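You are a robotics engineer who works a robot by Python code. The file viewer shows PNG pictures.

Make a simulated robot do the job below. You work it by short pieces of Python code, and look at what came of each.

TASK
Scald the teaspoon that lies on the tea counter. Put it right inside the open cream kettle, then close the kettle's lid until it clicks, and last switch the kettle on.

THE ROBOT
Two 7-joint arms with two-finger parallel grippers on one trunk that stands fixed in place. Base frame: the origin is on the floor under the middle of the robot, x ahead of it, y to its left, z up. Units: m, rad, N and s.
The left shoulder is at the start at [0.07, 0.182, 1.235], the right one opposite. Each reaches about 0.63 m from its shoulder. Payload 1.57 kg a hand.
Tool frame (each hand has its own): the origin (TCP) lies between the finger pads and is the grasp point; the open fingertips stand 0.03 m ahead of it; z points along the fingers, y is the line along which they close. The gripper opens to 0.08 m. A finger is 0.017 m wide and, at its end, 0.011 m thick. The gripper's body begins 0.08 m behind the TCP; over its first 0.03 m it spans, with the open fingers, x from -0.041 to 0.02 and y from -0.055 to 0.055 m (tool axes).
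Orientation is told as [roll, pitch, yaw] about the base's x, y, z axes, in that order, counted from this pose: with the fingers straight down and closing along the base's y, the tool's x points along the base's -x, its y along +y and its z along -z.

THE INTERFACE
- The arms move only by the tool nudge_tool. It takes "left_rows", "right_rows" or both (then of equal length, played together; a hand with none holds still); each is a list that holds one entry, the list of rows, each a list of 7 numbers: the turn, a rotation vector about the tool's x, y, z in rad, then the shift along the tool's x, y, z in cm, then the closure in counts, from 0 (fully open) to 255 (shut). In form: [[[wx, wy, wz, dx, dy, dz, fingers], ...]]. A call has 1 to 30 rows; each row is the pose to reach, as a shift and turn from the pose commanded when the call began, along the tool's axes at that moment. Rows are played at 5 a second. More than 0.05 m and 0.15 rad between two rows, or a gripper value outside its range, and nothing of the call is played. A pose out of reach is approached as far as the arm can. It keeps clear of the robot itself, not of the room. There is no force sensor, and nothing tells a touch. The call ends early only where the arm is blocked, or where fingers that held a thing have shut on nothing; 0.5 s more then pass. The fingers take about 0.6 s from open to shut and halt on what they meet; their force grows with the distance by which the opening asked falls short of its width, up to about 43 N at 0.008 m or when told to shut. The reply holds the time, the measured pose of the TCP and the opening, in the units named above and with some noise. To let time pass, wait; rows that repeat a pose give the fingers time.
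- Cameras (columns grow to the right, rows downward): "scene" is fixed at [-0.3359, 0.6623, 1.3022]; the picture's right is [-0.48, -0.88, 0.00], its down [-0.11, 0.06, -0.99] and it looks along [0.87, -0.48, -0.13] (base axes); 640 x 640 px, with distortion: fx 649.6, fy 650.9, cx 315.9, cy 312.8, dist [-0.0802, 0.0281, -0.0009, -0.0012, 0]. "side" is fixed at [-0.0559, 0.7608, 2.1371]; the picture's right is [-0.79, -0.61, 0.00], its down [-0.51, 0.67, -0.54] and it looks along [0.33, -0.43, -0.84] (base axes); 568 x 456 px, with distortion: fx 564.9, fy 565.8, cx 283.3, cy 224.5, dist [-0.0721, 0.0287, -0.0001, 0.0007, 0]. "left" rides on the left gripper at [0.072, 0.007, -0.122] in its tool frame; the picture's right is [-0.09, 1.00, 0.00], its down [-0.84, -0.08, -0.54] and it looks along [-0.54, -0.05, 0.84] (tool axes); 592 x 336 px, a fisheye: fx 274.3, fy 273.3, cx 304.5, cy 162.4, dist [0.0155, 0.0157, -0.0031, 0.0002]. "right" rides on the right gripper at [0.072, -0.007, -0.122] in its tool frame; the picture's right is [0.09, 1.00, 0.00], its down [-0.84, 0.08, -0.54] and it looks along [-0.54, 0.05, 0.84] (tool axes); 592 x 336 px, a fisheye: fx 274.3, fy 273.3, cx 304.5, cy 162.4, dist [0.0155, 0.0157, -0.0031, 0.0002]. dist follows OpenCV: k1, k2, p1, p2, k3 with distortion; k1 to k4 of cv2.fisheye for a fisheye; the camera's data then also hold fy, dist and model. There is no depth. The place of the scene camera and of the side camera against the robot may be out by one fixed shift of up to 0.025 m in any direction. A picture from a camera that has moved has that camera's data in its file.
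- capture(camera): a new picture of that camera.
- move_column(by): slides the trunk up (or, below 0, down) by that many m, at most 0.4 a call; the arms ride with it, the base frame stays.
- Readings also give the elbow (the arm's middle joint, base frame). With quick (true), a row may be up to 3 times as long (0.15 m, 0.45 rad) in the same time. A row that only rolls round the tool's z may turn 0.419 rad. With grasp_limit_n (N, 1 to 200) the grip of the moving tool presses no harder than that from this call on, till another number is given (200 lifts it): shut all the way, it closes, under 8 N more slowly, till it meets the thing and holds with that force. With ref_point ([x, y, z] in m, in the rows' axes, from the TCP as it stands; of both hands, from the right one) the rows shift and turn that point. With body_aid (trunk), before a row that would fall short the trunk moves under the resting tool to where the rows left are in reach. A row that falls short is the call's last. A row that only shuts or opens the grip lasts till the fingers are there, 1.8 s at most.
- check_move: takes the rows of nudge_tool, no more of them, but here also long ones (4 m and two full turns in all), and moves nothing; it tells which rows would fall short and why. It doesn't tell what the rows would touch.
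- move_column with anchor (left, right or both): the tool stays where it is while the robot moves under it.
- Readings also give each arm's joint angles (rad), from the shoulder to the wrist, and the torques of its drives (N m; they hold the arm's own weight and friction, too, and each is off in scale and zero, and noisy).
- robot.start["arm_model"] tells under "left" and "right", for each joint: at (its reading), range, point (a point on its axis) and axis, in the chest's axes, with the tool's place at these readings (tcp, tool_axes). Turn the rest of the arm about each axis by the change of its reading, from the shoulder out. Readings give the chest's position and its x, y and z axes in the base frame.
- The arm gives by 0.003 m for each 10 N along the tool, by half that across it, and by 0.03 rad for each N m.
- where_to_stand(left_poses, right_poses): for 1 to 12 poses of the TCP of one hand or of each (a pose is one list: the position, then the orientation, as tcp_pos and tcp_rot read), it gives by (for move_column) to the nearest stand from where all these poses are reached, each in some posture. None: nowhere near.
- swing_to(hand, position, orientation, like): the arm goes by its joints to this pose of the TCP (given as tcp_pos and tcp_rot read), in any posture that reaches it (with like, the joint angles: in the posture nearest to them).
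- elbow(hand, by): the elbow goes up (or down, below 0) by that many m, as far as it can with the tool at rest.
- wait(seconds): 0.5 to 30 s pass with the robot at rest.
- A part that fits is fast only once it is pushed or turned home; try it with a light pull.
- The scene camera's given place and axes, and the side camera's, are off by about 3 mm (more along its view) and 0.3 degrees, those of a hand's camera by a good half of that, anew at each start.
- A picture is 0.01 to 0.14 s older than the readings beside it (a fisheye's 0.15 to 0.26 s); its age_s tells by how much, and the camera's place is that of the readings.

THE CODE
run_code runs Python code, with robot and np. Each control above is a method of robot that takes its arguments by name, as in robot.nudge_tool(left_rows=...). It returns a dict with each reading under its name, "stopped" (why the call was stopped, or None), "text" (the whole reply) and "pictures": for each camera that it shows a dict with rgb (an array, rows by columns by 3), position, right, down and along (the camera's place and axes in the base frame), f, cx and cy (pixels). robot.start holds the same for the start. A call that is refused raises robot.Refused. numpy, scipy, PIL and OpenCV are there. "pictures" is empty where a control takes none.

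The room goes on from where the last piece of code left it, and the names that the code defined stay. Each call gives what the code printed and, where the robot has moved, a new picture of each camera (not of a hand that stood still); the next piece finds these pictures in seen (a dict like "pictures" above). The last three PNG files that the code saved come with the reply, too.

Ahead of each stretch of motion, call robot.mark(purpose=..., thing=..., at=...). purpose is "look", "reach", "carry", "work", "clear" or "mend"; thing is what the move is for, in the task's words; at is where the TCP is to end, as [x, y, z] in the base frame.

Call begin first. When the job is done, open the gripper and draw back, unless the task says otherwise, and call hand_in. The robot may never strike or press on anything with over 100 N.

Request:
begin()

```text
The code runs in /workdir/runs/start0.
time: 0.0
left_tcp_pos: [0.1924, 0.2017, 1.3136]
left_tcp_rot: [-0.001, 0.001, -0.001]
left_finger_gap: 0.0801
left_joint angles: [0.208, 2.506, 0.66, 1.684, -0.377, 2.009, -2.478]
left_joint torques: [1.34, 1.74, 1.05, -2.2, -0.03, 0.04, 0.02]
left_elbow: [0.0472, 0.3016, 1.4205]
right_tcp_pos: [0.2252, 0.0374, 1.3135]
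right_tcp_rot: [0.003, 0.001, 0.002]
right_finger_gap: 0.0799
right_joint angles: [2.611, -0.12, -1.496, 0.974, -0.602, 2.009, -1.772]
right_joint torques: [3.29, 3.31, 1.19, -2.21, 0.02, -0.04, -0.03]
right_elbow: [0.178, -0.1348, 1.421]
trunk travel left (down, up): [-0.872, 0.068]
chest position: [0.0026, 0.0015, 1.235]
chest axes: [[1.0, 0.0004, -0.0011], [-0.0004, 1.0, -0.0013], [0.0011, 0.0013, 1.0]]
at 0 s; pictures: scene, right, left, side
```

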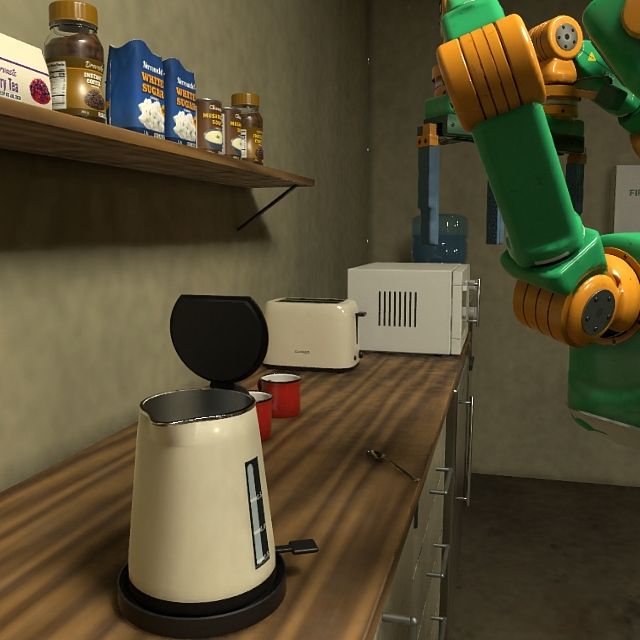

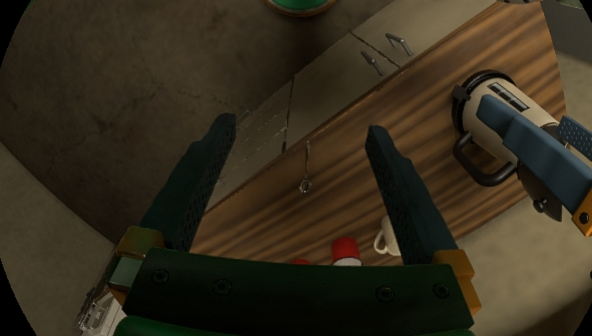

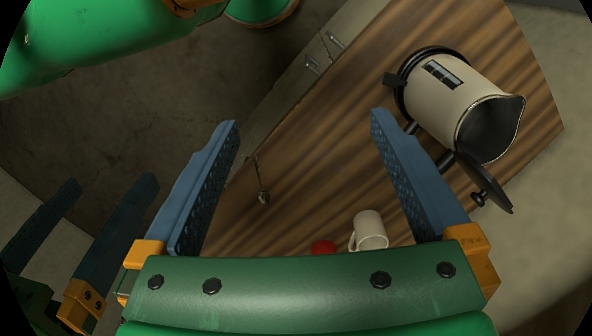

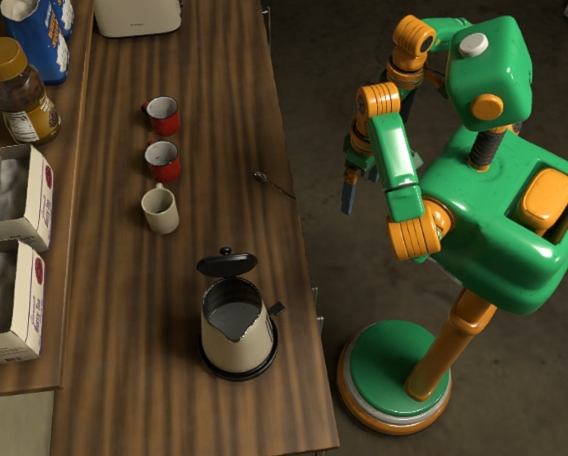

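```python
import numpy as np, cv2, json
from PIL import Image
S=robot.start
print(S.keys())
print(S['text'])
print(json.dumps(S['arm_model'],default=lambda o:np.array(o).tolist()))
for k,p in S['pictures'].items():
    print(k,{a:(b if a!='rgb' else b.shape) for a,b in p.items()})
    Image.fromarray(p['rgb']).save(f's0_{k}.png')
def crop(p,box,s,name,gamma=1.0):
    im=p['rgb'] if isinstance(p,dict) else p
    x0,y0,x1,y1=box
    c=im[y0:y1,x0:x1].astype(np.float32)/255
    c=(c**gamma*255).astype(np.uint8)
    c=cv2.resize(c,None,fx=s,fy=s,interpolation=cv2.INTER_CUBIC)
    Image.fromarray(c).save(name)
P0=S['pictures']
crop(P0['scene'],(100,270,440,640),3,'a.png',0.7)
crop(P0['side'],(170,150,340,400),4,'b.png',0.7)
crop(P0['left'],(350,20,560,230),5,'c.png',0.7)
```

```text
dict_keys(['stopped', 'text', 'time', 'left_tcp_pos', 'left_tcp_rot', 'left_finger_gap', 'left_joint angles', 'left_joint torques', 'left_elbow', 'right_tcp_pos', 'right_tcp_rot', 'right_finger_gap', 'right_joint angles', 'right_joint torques', 'right_elbow', 'trunk travel left (down, up)', 'chest position', 'chest axes', 'pictures', 'arm_model'])
time: 0.0
left_tcp_pos: [0.1924, 0.2017, 1.3136]
left_tcp_rot: [-0.001, 0.001, -0.001]
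left_finger_gap: 0.0801
left_joint angles: [0.208, 2.506, 0.66, 1.684, -0.377, 2.009, -2.478]
left_joint torques: [1.34, 1.74, 1.05, -2.2, -0.03, 0.04, 0.02]
left_elbow: [0.0472, 0.3016, 1.4205]
right_tcp_pos: [0.2252, 0.0374, 1.3135]
right_tcp_rot: [0.003, 0.001, 0.002]
right_finger_gap: 0.0799
right_joint angles: [2.611, -0.12, -1.496, 0.974, -0.602, 2.009, -1.772]
right_joint torques: [3.29, 3.31, 1.19, -2.21, 0.02, -0.04, -0.03]
right_elbow: [0.178, -0.1348, 1.421]
trunk travel left (down, up): [-0.872, 0.068]
chest position: [0.0026, 0.0015, 1.235]
chest axes: [[1.0, 0.0004, -0.0011], [-0.0004, 1.0, -0.0013], [0.0011, 0.0013, 1.0]]
{"left": {"at": [0.20682, 2.50594, 0.65956, 1.68494, -0.37751, 2.00957, -2.47767], "range": [[-1.15192, 2.96706], [-0.40143, 2.56563], [-2.56563, 2.56563], [0.03491, 2.51327], [-2.86234, 2.86234], [-2.00713, 2.00713], [-3.00197, 3.00197]], "point": [[0.0686, 0.1281, 0.0001], [0.0686, 0.1804, 0.0001], [0.0577, 0.2192, 0.0518], [0.0479, 0.2988, 0.1839], [0.092, 0.2747, 0.2302], [0.1897, 0.1982, 0.2885], [0.1897, 0.1982, 0.2335]], "axis": [[0.0, -1.0, -0.0013], [0.9785, -0.0003, 0.2065], [0.1661, -0.5927, -0.7881], [0.6965, 0.6363, -0.3317], [-0.7125, 0.5581, -0.4254], [0.6159, 0.7878, 0.002], [-0.0017, -0.0013, 1.0]], "slides": [false, false, false, false, false, false, false], "tcp": [0.19, 0.1984, 0.0785], "tool_axes": [[-1.0, -0.0004, -0.0017], [-0.0004, 1.0, 0.0013], [0.0017, 0.0013, -1.0]]}, "right": {"at": [2.61154, -0.12095, -1.49627, 0.97302, -0.60179, 2.00957, -1.77116], "range": [[-1.15192, 2.96706], [-0.40143, 2.56563], [-2.56563, 2.56563], [0.03491, 2.51327], [-2.86234, 2.86234], [-2.00713, 2.00713], [-3.00197, 3.00197]], "point": [[0.0686, -0.1314, -0.0003], [0.0686, -0.1837, -0.0004], [0.1014, -0.1758, 0.0558], [0.1752, -0.1354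, 0.1854], [0.1975, -0.0885, 0.2297], [0.222, 0.0329, 0.2885], [0.2221, 0.0331, 0.2335]], "axis": [[0.0, -1.0, -0.0013], [0.8634, 0.0007, -0.5045], [0.5008, 0.1195, 0.8573], [-0.8565, -0.0746, 0.5108], [0.1785, 0.8856, 0.4287], [-0.9802, 0.198, -0.0009], [0.0017, 0.004, -1.0]], "slides": [false, false, false, false, false, false, false], "tcp": [0.2224, 0.0337, 0.0785], "tool_axes": [[-1.0, -0.001, -0.0017], [-0.001, 1.0, 0.004], [0.0017, 0.004, -1.0]]}}
scene {'position': array([-0.3359,  0.6623,  1.3022]), 'right': array([-0.4834, -0.8754,  0.    ]), 'down': array([-0.1122,  0.062 , -0.9918]), 'along': array([ 0.8682, -0.4794, -0.1282]), 'f': 649.6, 'cx': 315.9, 'cy': 312.8, 'fy': 650.9, 'dist': array([-0.0802,  0.0281, -0.0009, -0.0012,  0.    ]), 'model': 'radial', 'age_s': 0.083, 'rgb': (640, 640, 3)}
right {'position': array([0.1532, 0.03  , 1.4349]), 'right': array([-9.300e-02,  9.956e-01,  9.000e-04]), 'down': array([0.8369, 0.0777, 0.5418]), 'along': array([ 0.5393,  0.0512, -0.8405]), 'f': 274.3, 'cx': 304.5, 'cy': 162.4, 'fy': 273.3, 'dist': array([ 0.0155,  0.0157, -0.0031,  0.0002]), 'model': 'fisheye', 'age_s': 0.225, 'rgb': (336, 592, 3)}
left {'position': array([0.1211, 0.2081, 1.4337]), 'right': array([ 9.200e-02,  9.957e-01, -6.000e-04]), 'down': array([ 0.8371, -0.0771,  0.5415]), 'along': array([ 0.5393, -0.0503, -0.8406]), 'f': 274.3, 'cx': 304.5, 'cy': 162.4, 'fy': 273.3, 'dist': array([ 0.0155,  0.0157, -0.0031,  0.0002]), 'model': 'fisheye', 'age_s': 0.219, 'rgb': (336, 592, 3)}
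side {'position': array([-0.0559,  0.7608,  2.1371]), 'right': array([-0.7945, -0.6073,  0.    ]), 'down': array([-0.5116,  0.6693, -0.5387]), 'along': array([ 0.3272, -0.428 , -0.8425]), 'f': 564.9, 'cx': 283.3, 'cy': 224.5, 'fy': 565.8, 'dist': array([-0.0721,  0.0287, -0.0001,  0.0007,  0.    ]), 'model': 'radial', 'age_s': 0.098, 'rgb': (456, 568, 3)}
at 0 s; pictures: a.png, b.png, c.png
```

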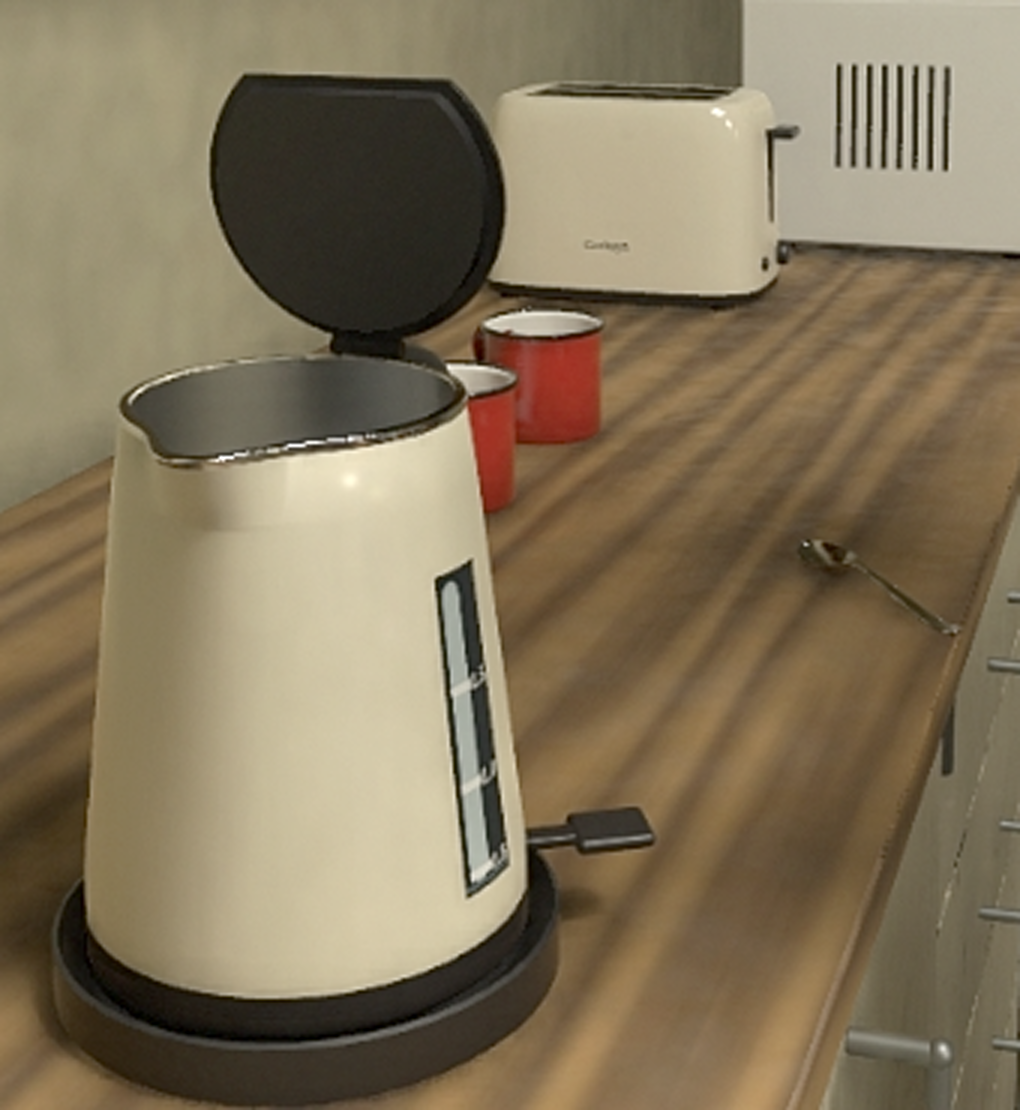

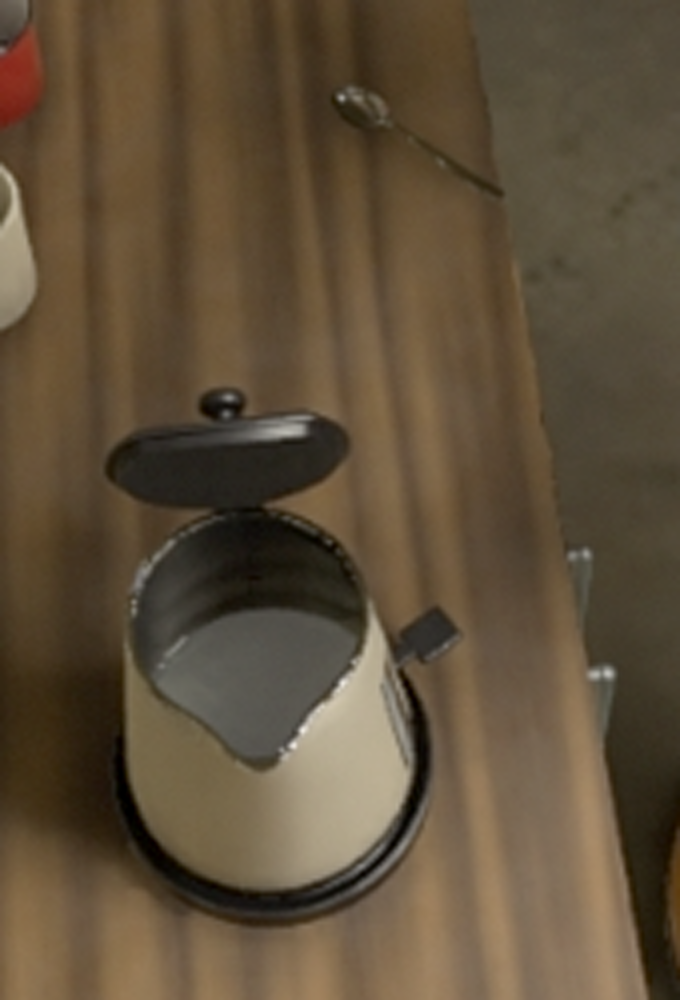

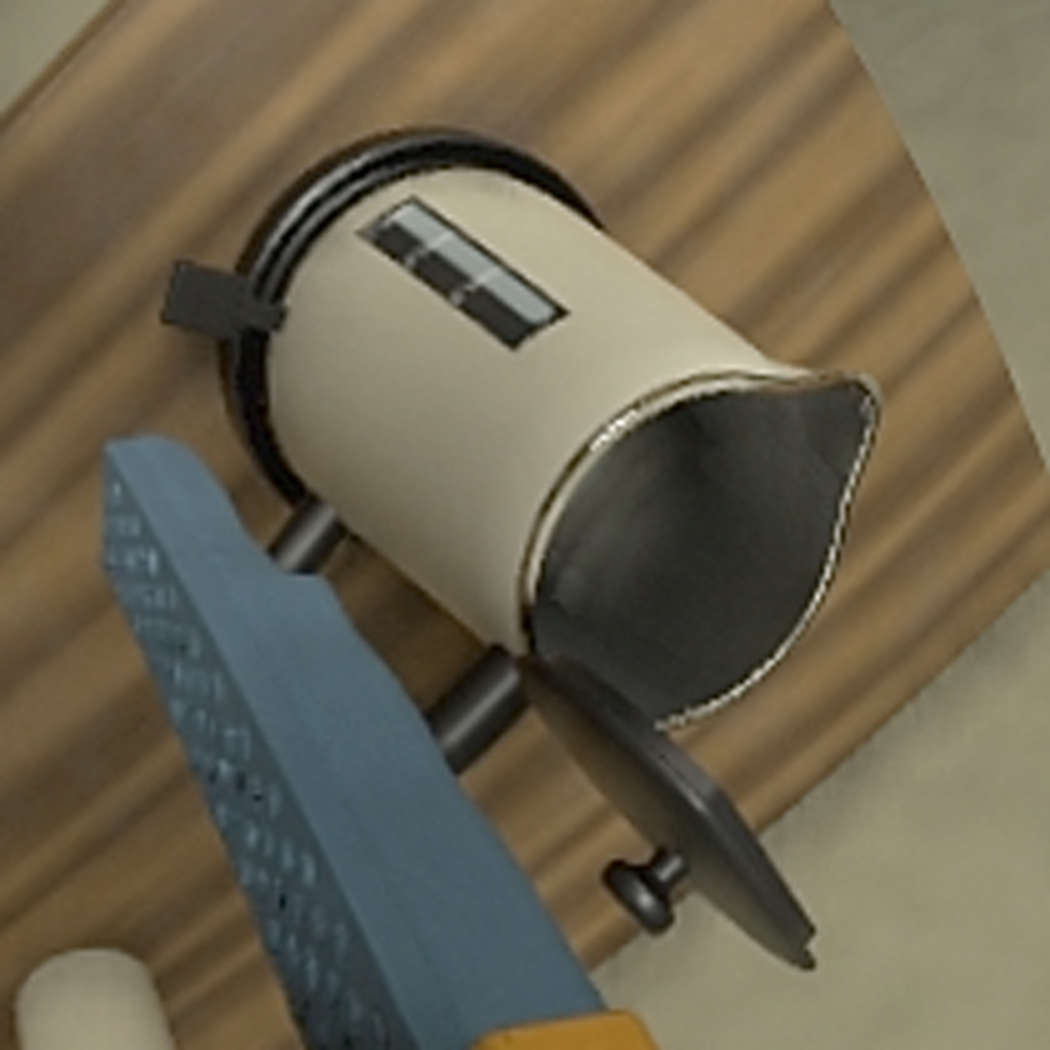

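```python
from scipy.spatial.transform import Rotation as Rot
from scipy.optimize import least_squares
def Kof(p): return np.array([[p['f'],0,p['cx']],[0,p['fy'],p['cy']],[0,0,1.]])
def Rof(p):
    R=np.array([p['right'],p['down'],p['along']]).T
    u,s,v=np.linalg.svd(R); return u@v
def ray(p,uv):
    uv=np.array(uv,float).reshape(-1,1,2)
    if p['model']=='fisheye': n=cv2.fisheye.undistortPoints(uv,Kof(p),np.array(p['dist'],float))
    else: n=cv2.undistortPoints(uv,Kof(p),np.array(p['dist'],float))
    n=n.reshape(-1,2); d=np.c_[n,np.ones(len(n))]@Rof(p).T
    d/=np.linalg.norm(d,axis=1)[:,None]
    return d if len(d)>1 else d[0]
def proj(p,X,off=np.zeros(3)):
    X=np.array(X,float).reshape(-1,3)
    c=((X-p['position']-off)@Rof(p)).reshape(-1,1,3)
    if p['model']=='fisheye': u,_=cv2.fisheye.projectPoints(c,np.zeros(3),np.zeros(3),Kof(p),np.array(p['dist'],float))
    else: u,_=cv2.projectPoints(c,np.zeros(3),np.zeros(3),Kof(p),np.array(p['dist'],float))
    u=u.reshape(-1,2); return u if len(u)>1 else u[0]
def tri(obs):
    A=np.zeros((3,3));b=np.zeros(3)
    for p,uv in obs:
        d=ray(p,uv);M=np.eye(3)-np.outer(d,d);A+=M;b+=M@p['position']
    X=np.linalg.solve(A,b)
    return X,[np.round(proj(p,X)-np.array(uv),1) for p,uv in obs]
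def onz(p,uv,z):
    d=ray(p,uv);return p['position']+d*(z-p['position'][2])/d[2]
def gridcrop(p,box,s,gamma=0.7,step=10,pts=None):
    im=p['rgb']; x0,y0,x1,y1=box
    c=im[y0:y1,x0:x1].astype(np.float32)/255
    c=(c**gamma*255).astype(np.uint8)
    c=cv2.resize(c,None,fx=s,fy=s,interpolation=cv2.INTER_CUBIC).copy()
    for x in range((x0+step-1)//step*step,x1,step):
        X=int((x-x0+0.5)*s); cv2.line(c,(X,0),(X,8),(255,255,0),1); cv2.putText(c,str(x),(X-12,20),0,0.35,(255,255,0),1)
    for y in range((y0+step-1)//step*step,y1,step):
        Y=int((y-y0+0.5)*s); cv2.line(c,(0,Y),(8,Y),(255,255,0),1); cv2.putText(c,str(y),(10,Y+4),0,0.35,(255,255,0),1)
    if pts is not None:
        for u in np.array(pts).reshape(-1,2):
            if np.all(np.abs(u)<5000): cv2.circle(c,(int((u[0]-x0+0.5)*s),int((u[1]-y0+0.5)*s)),2,(255,0,255),-1)
    return c
def save(c,name): Image.fromarray(c).save(name)
a=gridcrop(P0['scene'],(360,435,430,495),8); b=gridcrop(P0['side'],(240,155,310,215),8)
c=gridcrop(P0['left'],(225,150,295,210),8); d=gridcrop(P0['right'],(270,138,340,198),8)
save(np.vstack([np.hstack([a,b]),np.hstack([c,d])]),'a.png')
save(gridcrop(P0['right'],(430,50,592,230),6),'b.png')
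save(gridcrop(P0['left'],(370,35,540,225),6),'c.png')
```

```text
at 0 s; pictures: a.png, b.png, c.png
```

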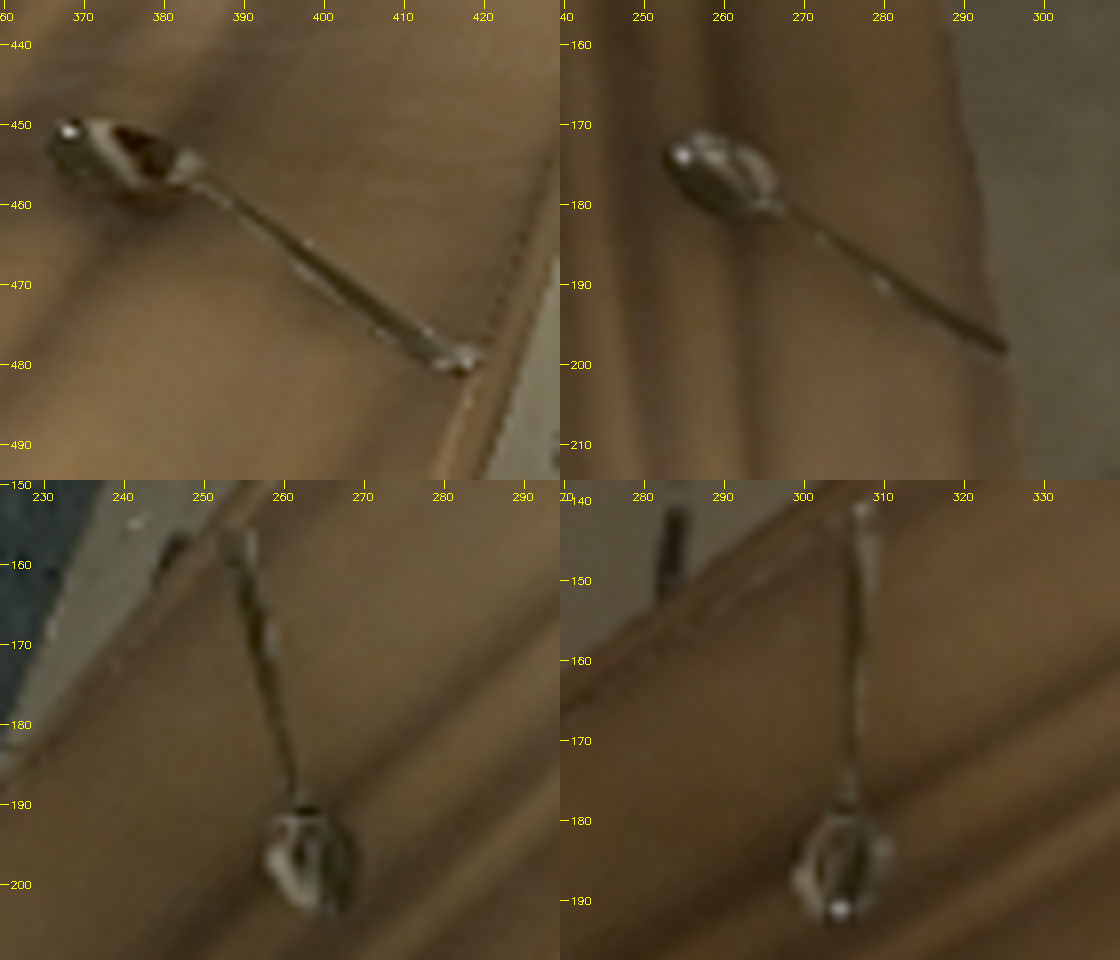

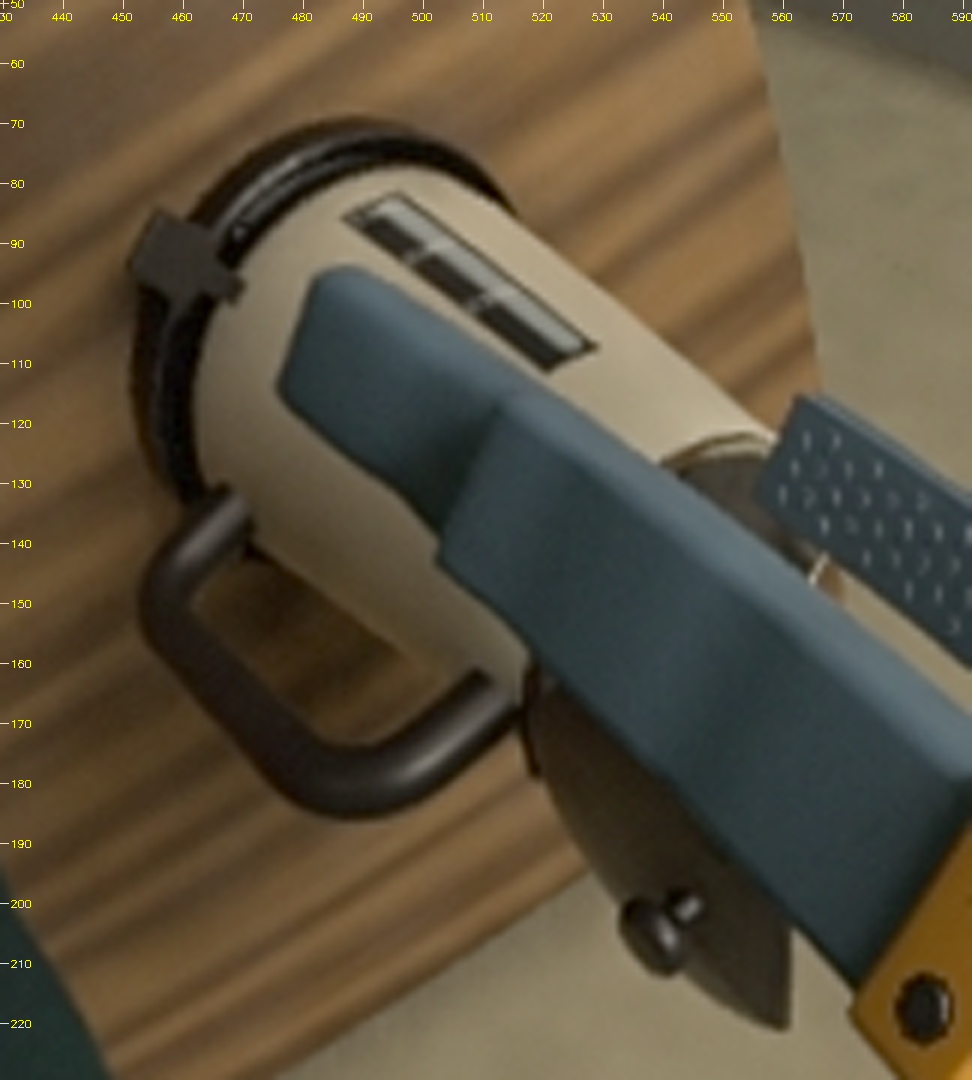

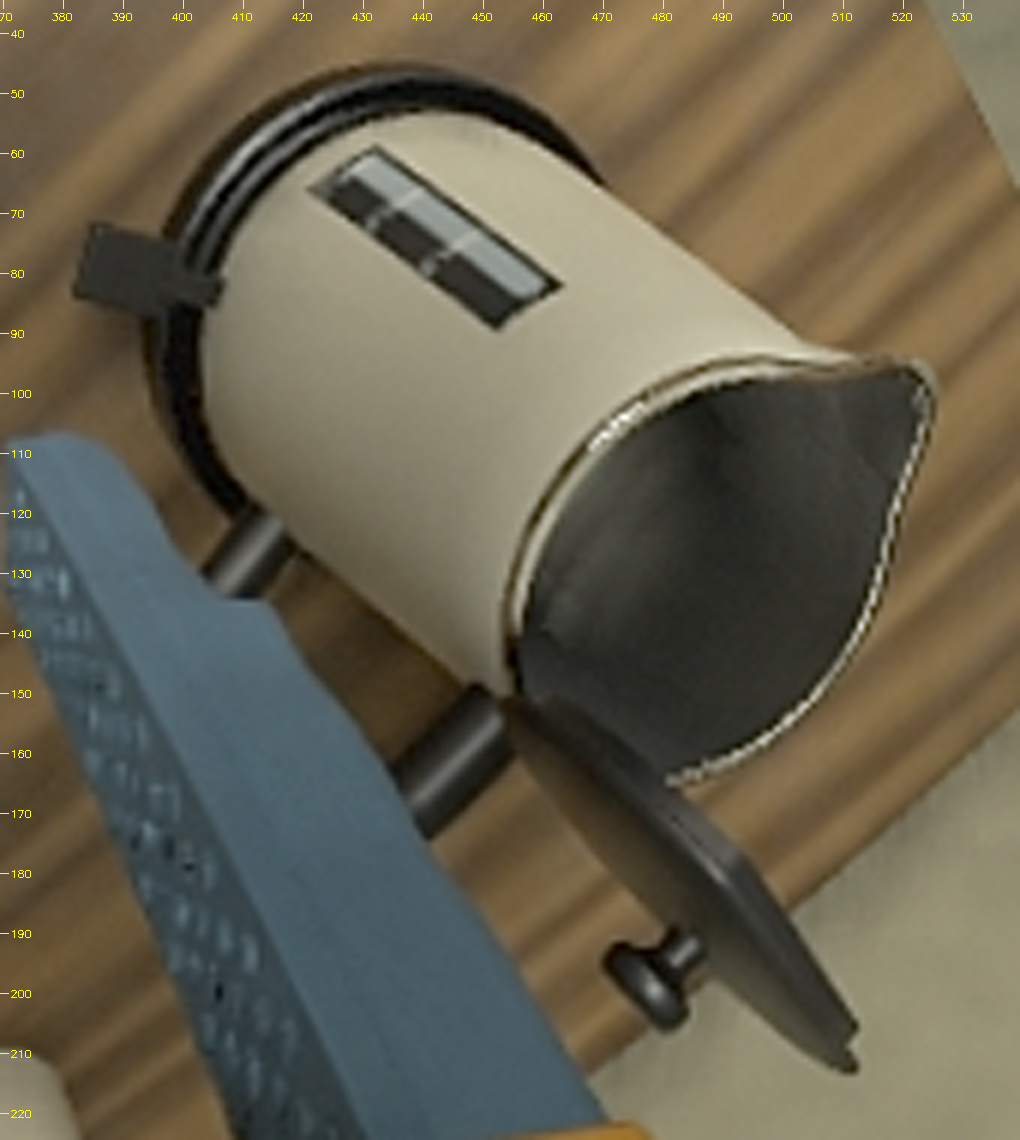

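```python
save(gridcrop(P0['scene'],(110,440,330,640),5),'a.png')
save(gridcrop(P0['scene'],(125,280,285,440),7),'b.png')
save(gridcrop(P0['side'],(185,240,300,390),8),'c.png')
for n,o in dict(tip=dict(scene=(366.5,450.5),side=(253,173.3),left=(264.8,204),right=(304.5,193)),
   end=dict(scene=(418.5,480.3),side=(295.3,198.3),left=(253.6,156),right=(307.3,140.3)),
   neck=dict(scene=(384,456.5),side=(266.5,180.3),left=(262,190),right=(305.7,177.5))).items():
    print(n,tri([(P0[k],v) for k,v in o.items()]))
    print('  hands',tri([(P0[k],o[k]) for k in('left','right')]))
    print('  fixed',tri([(P0[k],o[k]) for k in('scene','side')]))
```

```text
tip (array([0.57147637, 0.06571408, 0.92182691]), [array([-2.5, -0.1]), array([2.1, 2.5]), array([-0. ,  2.2]), array([-1.6,  0.3])])
  hands (array([0.56236169, 0.06859256, 0.92744979]), [array([0.2, 1. ]), array([-0., -1.])])
  fixed (array([0.58367722, 0.05595569, 0.91547308]), [array([-1.6,  0.4]), array([ 1. , -0.5])])
end (array([0.43203525, 0.06060603, 0.91565136]), [array([-2.9, -0.5]), array([2.3, 3.3]), array([-1.5,  2.5]), array([-0.9,  1. ])])
  hands (array([0.43296032, 0.06267685, 0.90631444]), [array([0.1, 0.6]), array([-0. , -0.6])])
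  fixed (array([0.44550996, 0.04779563, 0.90683488]), [array([-1.8,  0.4]), array([ 1. , -0.5])])
neck (array([0.52333676, 0.0650204 , 0.92583074]), [array([-3.9, -0. ]), array([2.7, 3.1]), array([-1.3,  2.5]), array([-1.2,  0.8])])
  hands (array([0.52322494, 0.06774457, 0.91927724]), [array([0.2, 0.7]), array([-0. , -0.8])])
  fixed (array([0.53784782, 0.05222542, 0.91782262]), [array([-2.6,  0.6]), array([ 1.5, -0.7])])
at 0 s; pictures: a.png, b.png, c.png
```

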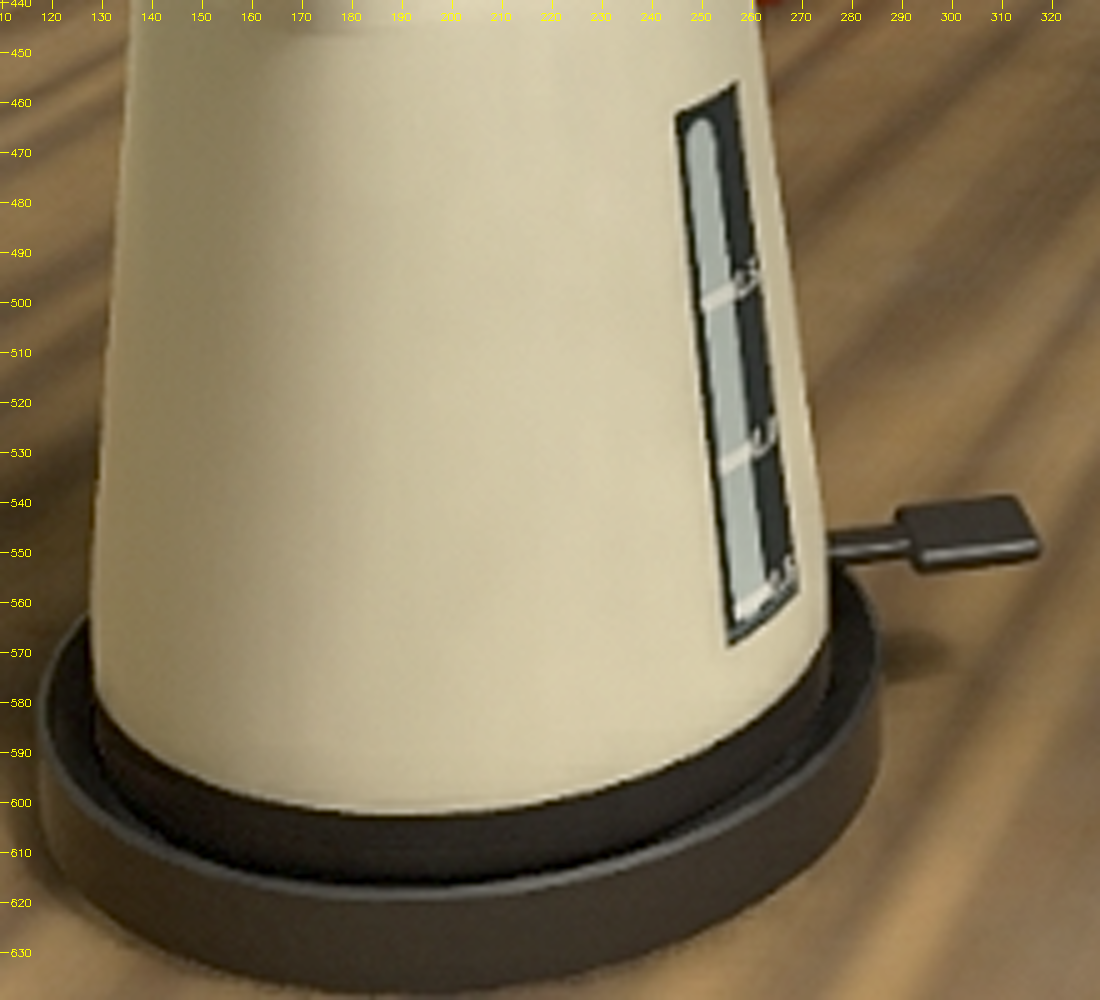

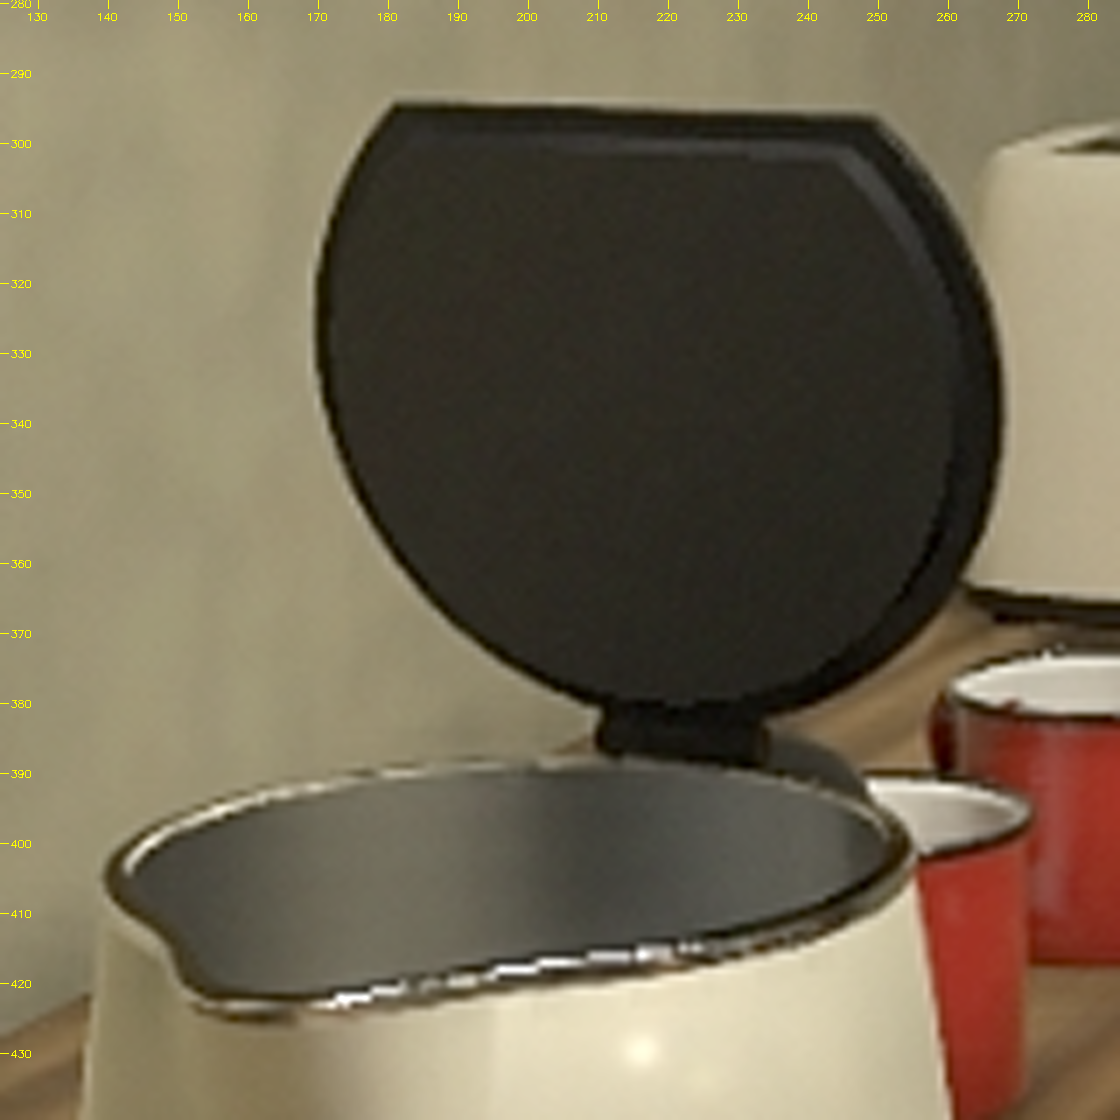

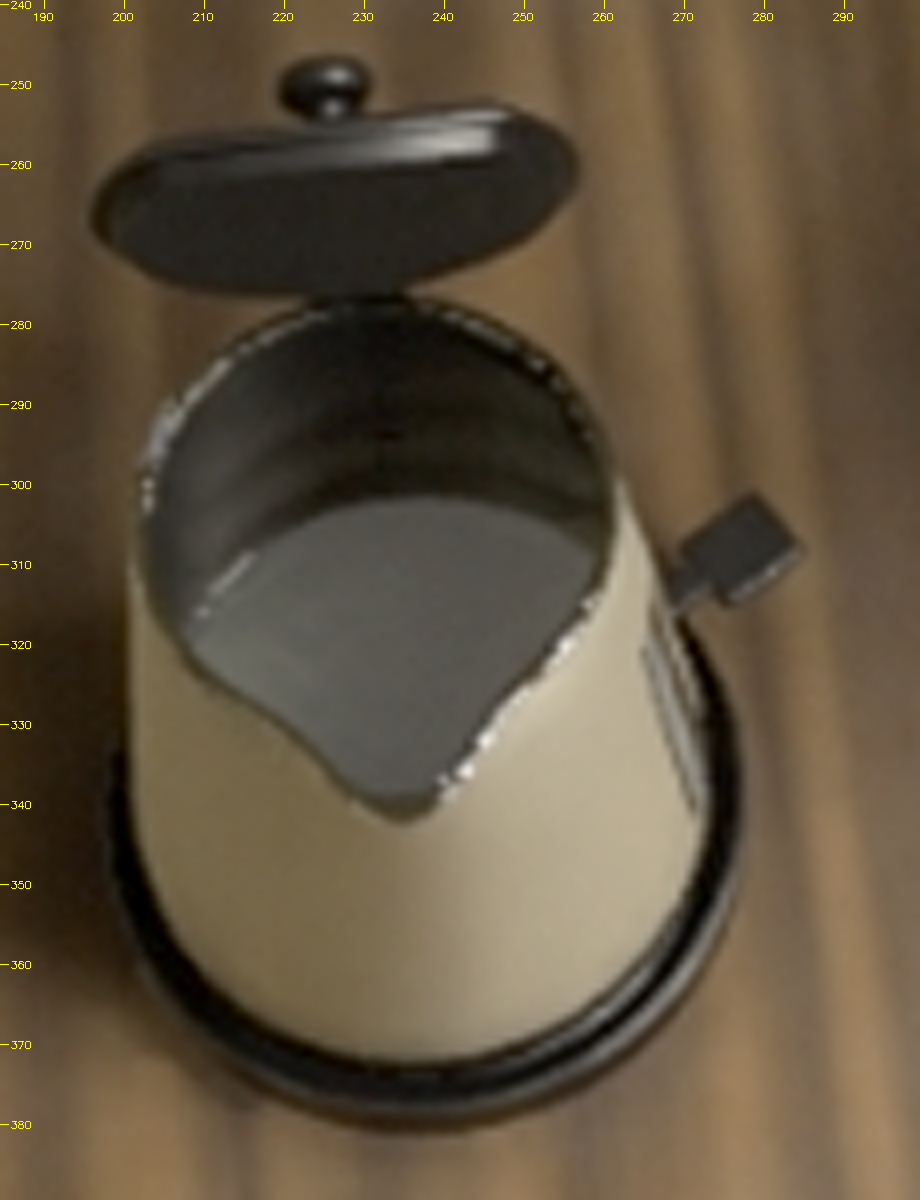

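```python
OBS=dict(tip=dict(scene=(366.3,451),side=(253,173.3),left=(264.8,204),right=(304.5,193)),
   end=dict(scene=(418.5,480.3),side=(295.3,198.3),left=(253.6,156),right=(307.3,140.3)),
   gTA=dict(scene=(244.6,462),left=(463.5,82),right=(529.3,107.2)),
   gTB=dict(scene=(257.3,455.7),left=(452.7,89.7),right=(521,111.5)),
   gBA=dict(scene=(255.3,569.2),left=(432.3,58.5),right=(496.3,81.3),side=(271.5,341.5)),
   gBB=dict(scene=(269.3,558.3),left=(420.6,66),right=(486.4,85.7)),
   spout=dict(scene=(159,424.5),side=(235,342),left=(524.3,96)),
   padN=dict(scene=(317.5,547.5),side=(284.6,307.5),left=(385,71.7),right=(456,84.3)),
   padF=dict(scene=(312.5,538.7),side=(278.7,301),left=(381.7,83.3),right=(450.5,93.5)),
   knob=dict(side=(225.2,250.5),left=(477.3,198.8),right=(538,205.5)),
   lidL=dict(scene=(181,294.3),left=(512,213),right=(561,220.7)),
)
def adj(p,x,sh=np.zeros(3)):
    q=dict(p);R=Rot.from_rotvec(x[3:]).as_matrix()@Rof(p)
    q['position']=p['position']+x[:3]+sh;q['right'],q['down'],q['along']=R.T;return q
names=list(OBS);cams=['scene','side','left','right']
X0=np.array([tri([(P0[k],v) for k,v in OBS[n].items()])[0] for n in names])
def unpack(x):
    C={k:adj(P0[k],x[3+6*i:9+6*i],x[:3] if i<2 else np.zeros(3)) for i,k in enumerate(cams)}
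    return C,x[27:].reshape(-1,3)
def res(x):
    C,X=unpack(x);r=[x[:3]/0.015]
    for i in range(4):
        s=1 if i<2 else 0.6
        r+= [x[3+6*i:6+6*i]/(0.002*s),x[6+6*i:9+6*i]/(0.004*s)]
    for n,Xi in zip(names,X):
        for k,v in OBS[n].items(): r.append((proj(C[k],Xi)-v)/0.6)
    return np.concatenate(r)
sol=least_squares(res,np.r_[np.zeros(27),X0.ravel()],x_scale=0.01)
C0,X=unpack(sol.x)
np.set_printoptions(precision=4,suppress=True)
print(sol.cost,sol.x[:3]);print(sol.x[3:27].reshape(4,6))
PT=dict(zip(names,X))
for n in names: print(n,PT[n],[np.round(proj(C0[k],PT[n])-v,1) for k,v in OBS[n].items()])
R0=np.diag([-1.,1,-1])
def Rtool(rpy): return Rot.from_euler('xyz',rpy).as_matrix()@R0
def rpyof(R): return Rot.from_matrix(R@R0.T).as_euler('xyz')
def fingerpts(pos,rpy,gap):
    R=Rtool(rpy);o=[]
    for s in(-1,1):
        for x in(-.0085,.0085):
            for y in (0,0.011): o.append(np.array(pos)+R@np.array([x,s*(gap/2+y),0.03]))
    return np.array(o)
F=np.vstack([fingerpts(S[h+'_tcp_pos'],S[h+'_tcp_rot'],0.08) for h in('left','right')])
save(gridcrop(C0['scene'],(400,110,600,270),5,pts=proj(C0['scene'],F)),'a.png')
save(gridcrop(C0['side'],(320,130,420,230),8,pts=proj(C0['side'],F)),'b.png')
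save(gridcrop(C0['right'],(0,0,592,336),2,step=50,pts=proj(C0['right'],F)),'c.png')
```

```text
11.431993738665255 [-0.006   0.0094 -0.0019]
[[ 0.0014 -0.0003 -0.0006 -0.     -0.0012  0.0003]
 [-0.0015  0.0005  0.0005 -0.0012  0.0048 -0.0009]
 [ 0.0009 -0.0004 -0.0001  0.0002 -0.0012  0.0008]
 [-0.0009  0.0003  0.0002  0.0008  0.0019 -0.0004]]
tip [0.569  0.0689 0.9181] [array([ 0.2, -0.2]), array([-0.2, -0.6]), array([ 1.1, -0.1]), array([-0.5, -0.6])]
end [0.4296 0.0633 0.9115] [array([-0.2, -0.1]), array([-0.1,  0.1]), array([-0.4, -0.2]), array([ 0., -0.])]
gTA [0.2342 0.435  1.0714] [array([0.1, 0.2]), array([-0.1,  0.1]), array([0.4, 0.2])]
gTB [0.2455 0.4167 1.0716] [array([-0.3, -0.2]), array([-0.4, -0.4]), array([-0.1,  0.1])]
gBA [0.2225 0.4306 0.9613] [array([ 0. , -0.3]), array([-0.2, -0.1]), array([-0.3, -0.1]), array([-0.3,  0.6])]
gBB [0.2368 0.4086 0.9607] [array([-0.2, -0.2]), array([ 0. , -0.2]), array([-0.4, -0.2])]
spout [0.2376 0.5183 1.1211] [array([0.1, 0.1]), array([0.1, 0.1]), array([0.2, 0.3])]
padN [0.2508 0.3431 0.9499] [array([0. , 0.1]), array([0.5, 0.2]), array([-0.1,  0.5]), array([0.2, 0.1])]
padF [0.2726 0.3374 0.9493] [array([0.1, 0.3]), array([ 0.4, -0.3]), array([0. , 0.2]), array([0.4, 0.3])]
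knob [0.3466 0.4095 1.2022] [array([-0.3, -0.2]), array([-0.2,  0. ]), array([ 0.3, -0.2])]
lidL [0.3568 0.457  1.2285] [array([0.2, 0.3]), array([0.3, 0.2]), array([-0.1,  0.1])]
at 0 s; pictures: a.png, b.png, c.png
```

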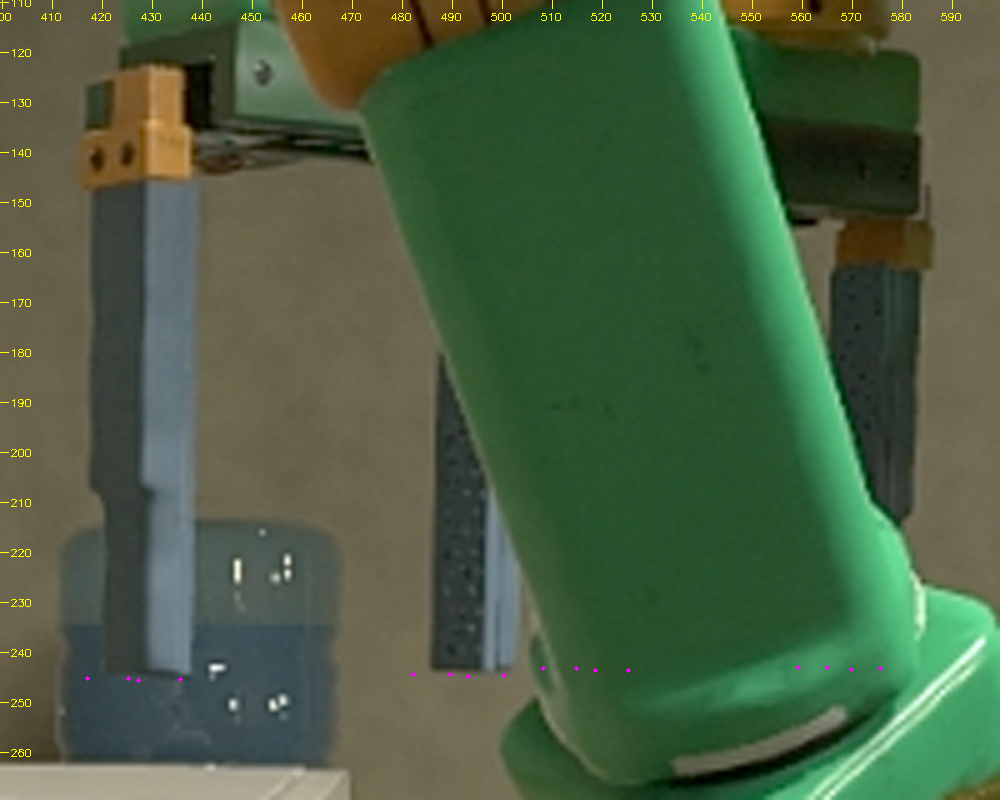

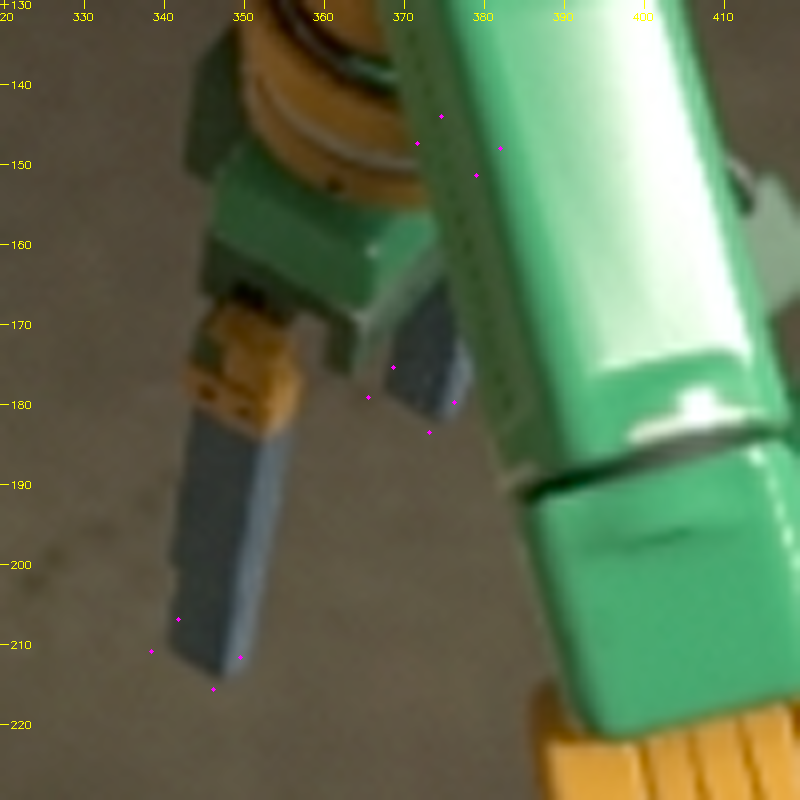

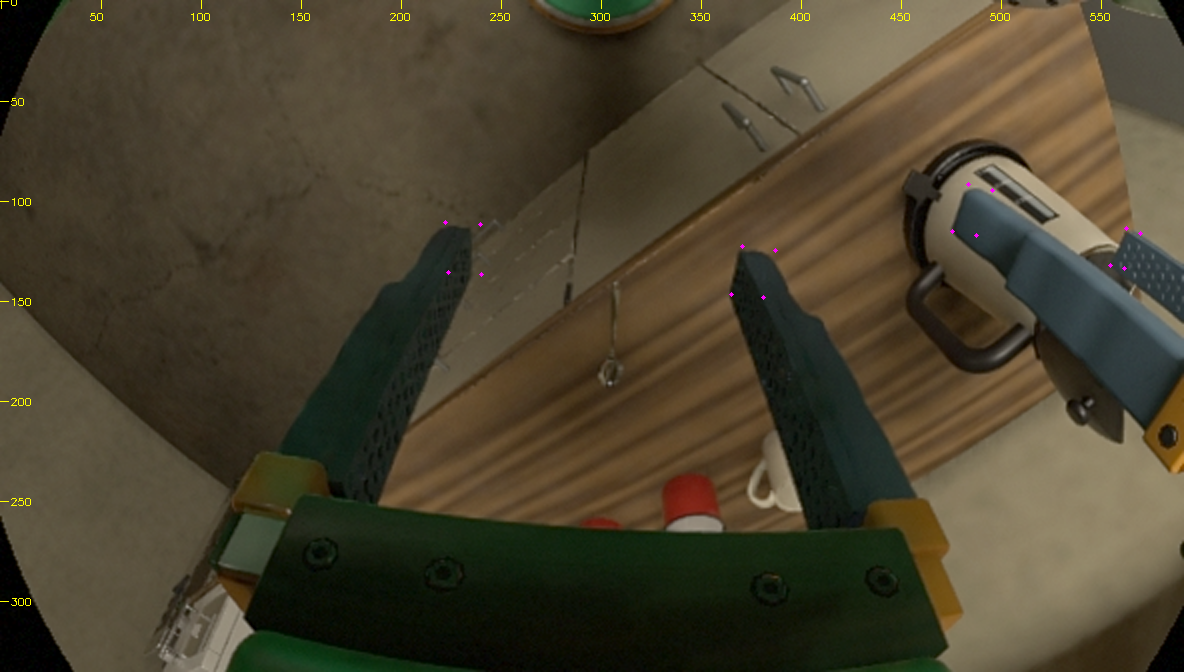

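```python
FC=[F[0:4].mean(0),F[4:8].mean(0)]
def res2(x):
    C,X=unpack(x)
    return np.r_[res(x),(proj(C['scene'],FC[1])-(429.3,243.9))/1,(proj(C['scene'],FC[0])-(494.4,243.2))/1,(proj(C['side'],FC[1])-(345.3,210.5))/1,(proj(C['side'],FC[0])-(372.7,178.6))/1]
sol=least_squares(res2,sol.x,x_scale=0.01)
C0,X=unpack(sol.x);XC=sol.x[:27].copy()
print(sol.cost,sol.x[:3]);print(sol.x[3:27].reshape(4,6))
PT=dict(zip(names,X))
for n in names: print(n,PT[n])
def cal(k,p):
    i=cams.index(k);return adj(p,XC[3+6*i:9+6*i],XC[:3]) if i<2 else p
def fitcirc(obs,x0):
    def r(x):
        o=[]
        t=np.linspace(0,2*np.pi,1500);c=np.c_[x[0]+x[3]*np.cos(t),x[1]+x[3]*np.sin(t),np.full_like(t,x[2])]
        for p,uvs in obs:
            u=proj(p,c)
            for uv in uvs:
                d=np.linalg.norm(u-uv,axis=1);i=min(d.argmin(),len(t)-2);tg=u[i+1]-u[i];tg/=np.linalg.norm(tg)
                e=np.array(uv)-u[i];o.append(tg[0]*e[1]-tg[1]*e[0])
        return np.array(o)
    s=least_squares(r,x0,diff_step=1e-4);return s.x,np.round(s.fun,1)
rim=fitcirc([(C0['scene'],[(139.5,405),(150,396),(170,390.7),(200,387.7),(230,389),(247,393.7),(255.6,402),(245,412),(230,416.3)]),
 (C0['side'],[(202.3,302),(205,290),(215,281),(245,279),(255,287),(261.3,302),(203.5,313)]),
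 (C0['left'],[(453.3,138),(456,123),(465,109),(478,98.5),(490,164),(503,156.5),(513,143)])],[.29,.47,1.12,.06]);print('rim outer',rim)
bt=fitcirc([(C0['scene'],[(117.3,582),(122,595),(140,609),(165,617),(195,619.3),(230,615),(260,603),(280,586),(286,570),(122,568)]),
 (C0['side'],[(198,342),(277.5,340),(275,326)]),(C0['left'],[(460,54),(466,60.5),(393,92),(398,107)])],[.29,.47,.93,.09]);print('base top',bt)
for uv in [(130,620.5),(160,634),(190,637.7),(220,636),(250,626.5),(275,609)]:
    for z in (.9,.905,.91): print(uv,z,np.linalg.norm(onz(C0['scene'],uv,z)[:2]-bt[0][:2]).round(4),end=' ')
    print()
```

```text
13.044820070887903 [-0.0058  0.0131 -0.002 ]
[[ 0.0013 -0.0005 -0.0008 -0.0007  0.0012  0.0005]
 [-0.0014  0.0007  0.0008 -0.0019  0.0045 -0.0004]
 [ 0.0013  0.0003 -0.0004  0.0012 -0.0018  0.001 ]
 [-0.0004  0.0005 -0.      0.001   0.0014 -0.0009]]
tip [0.5729 0.0693 0.9141]
end [0.4324 0.0637 0.9078]
gTA [0.2356 0.4377 1.0691]
gTB [0.247  0.4193 1.0693]
gBA [0.2239 0.4331 0.9585]
gBB [0.2382 0.4111 0.9579]
spout [0.239  0.5214 1.119 ]
padN [0.2524 0.3451 0.947 ]
padF [0.2743 0.3395 0.9463]
knob [0.3486 0.412  1.2005]
lidL [0.3592 0.46   1.2267]
rim outer (array([0.2957, 0.4642, 1.1193, 0.0606]), array([-0.7,  0.6,  0.6,  0.6,  0.6, -0.3, -0.6,  1.2,  1.2, -1.4,  0.4,
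       -0. , -0.7, -1.4, -1.1, -1.6, -0.1,  1.1,  0.7,  0.2,  1.1,  1.8,
        0.9]))
base top (array([0.2979, 0.4632, 0.9277, 0.091 ]), array([ 0.6, -0.1, -0.6, -0.3,  0. ,  0.6,  0.3, -0.2, -0.4,  0.4, -1. ,
       -0.2, -0.6,  0.2, -0. ,  1.9, -0.8]))
(130, 620.5) 0.9 0.0859 (130, 620.5) 0.905 0.089 (130, 620.5) 0.91 0.0926 
(160, 634) 0.9 0.0807 (160, 634) 0.905 0.0868 (160, 634) 0.91 0.0931 
(190, 637.7) 0.9 0.0793 (190, 637.7) 0.905 0.0866 (190, 637.7) 0.91 0.0939 
(220, 636) 0.9 0.0811 (220, 636) 0.905 0.0884 (220, 636) 0.91 0.0957 
(250, 626.5) 0.9 0.0823 (250, 626.5) 0.905 0.0885 (250, 626.5) 0.91 0.0948 
(275, 609) 0.9 0.085 (275, 609) 0.905 0.0884 (275, 609) 0.91 0.0924
at 0 s; pictures: none, as the robot has not moved
```

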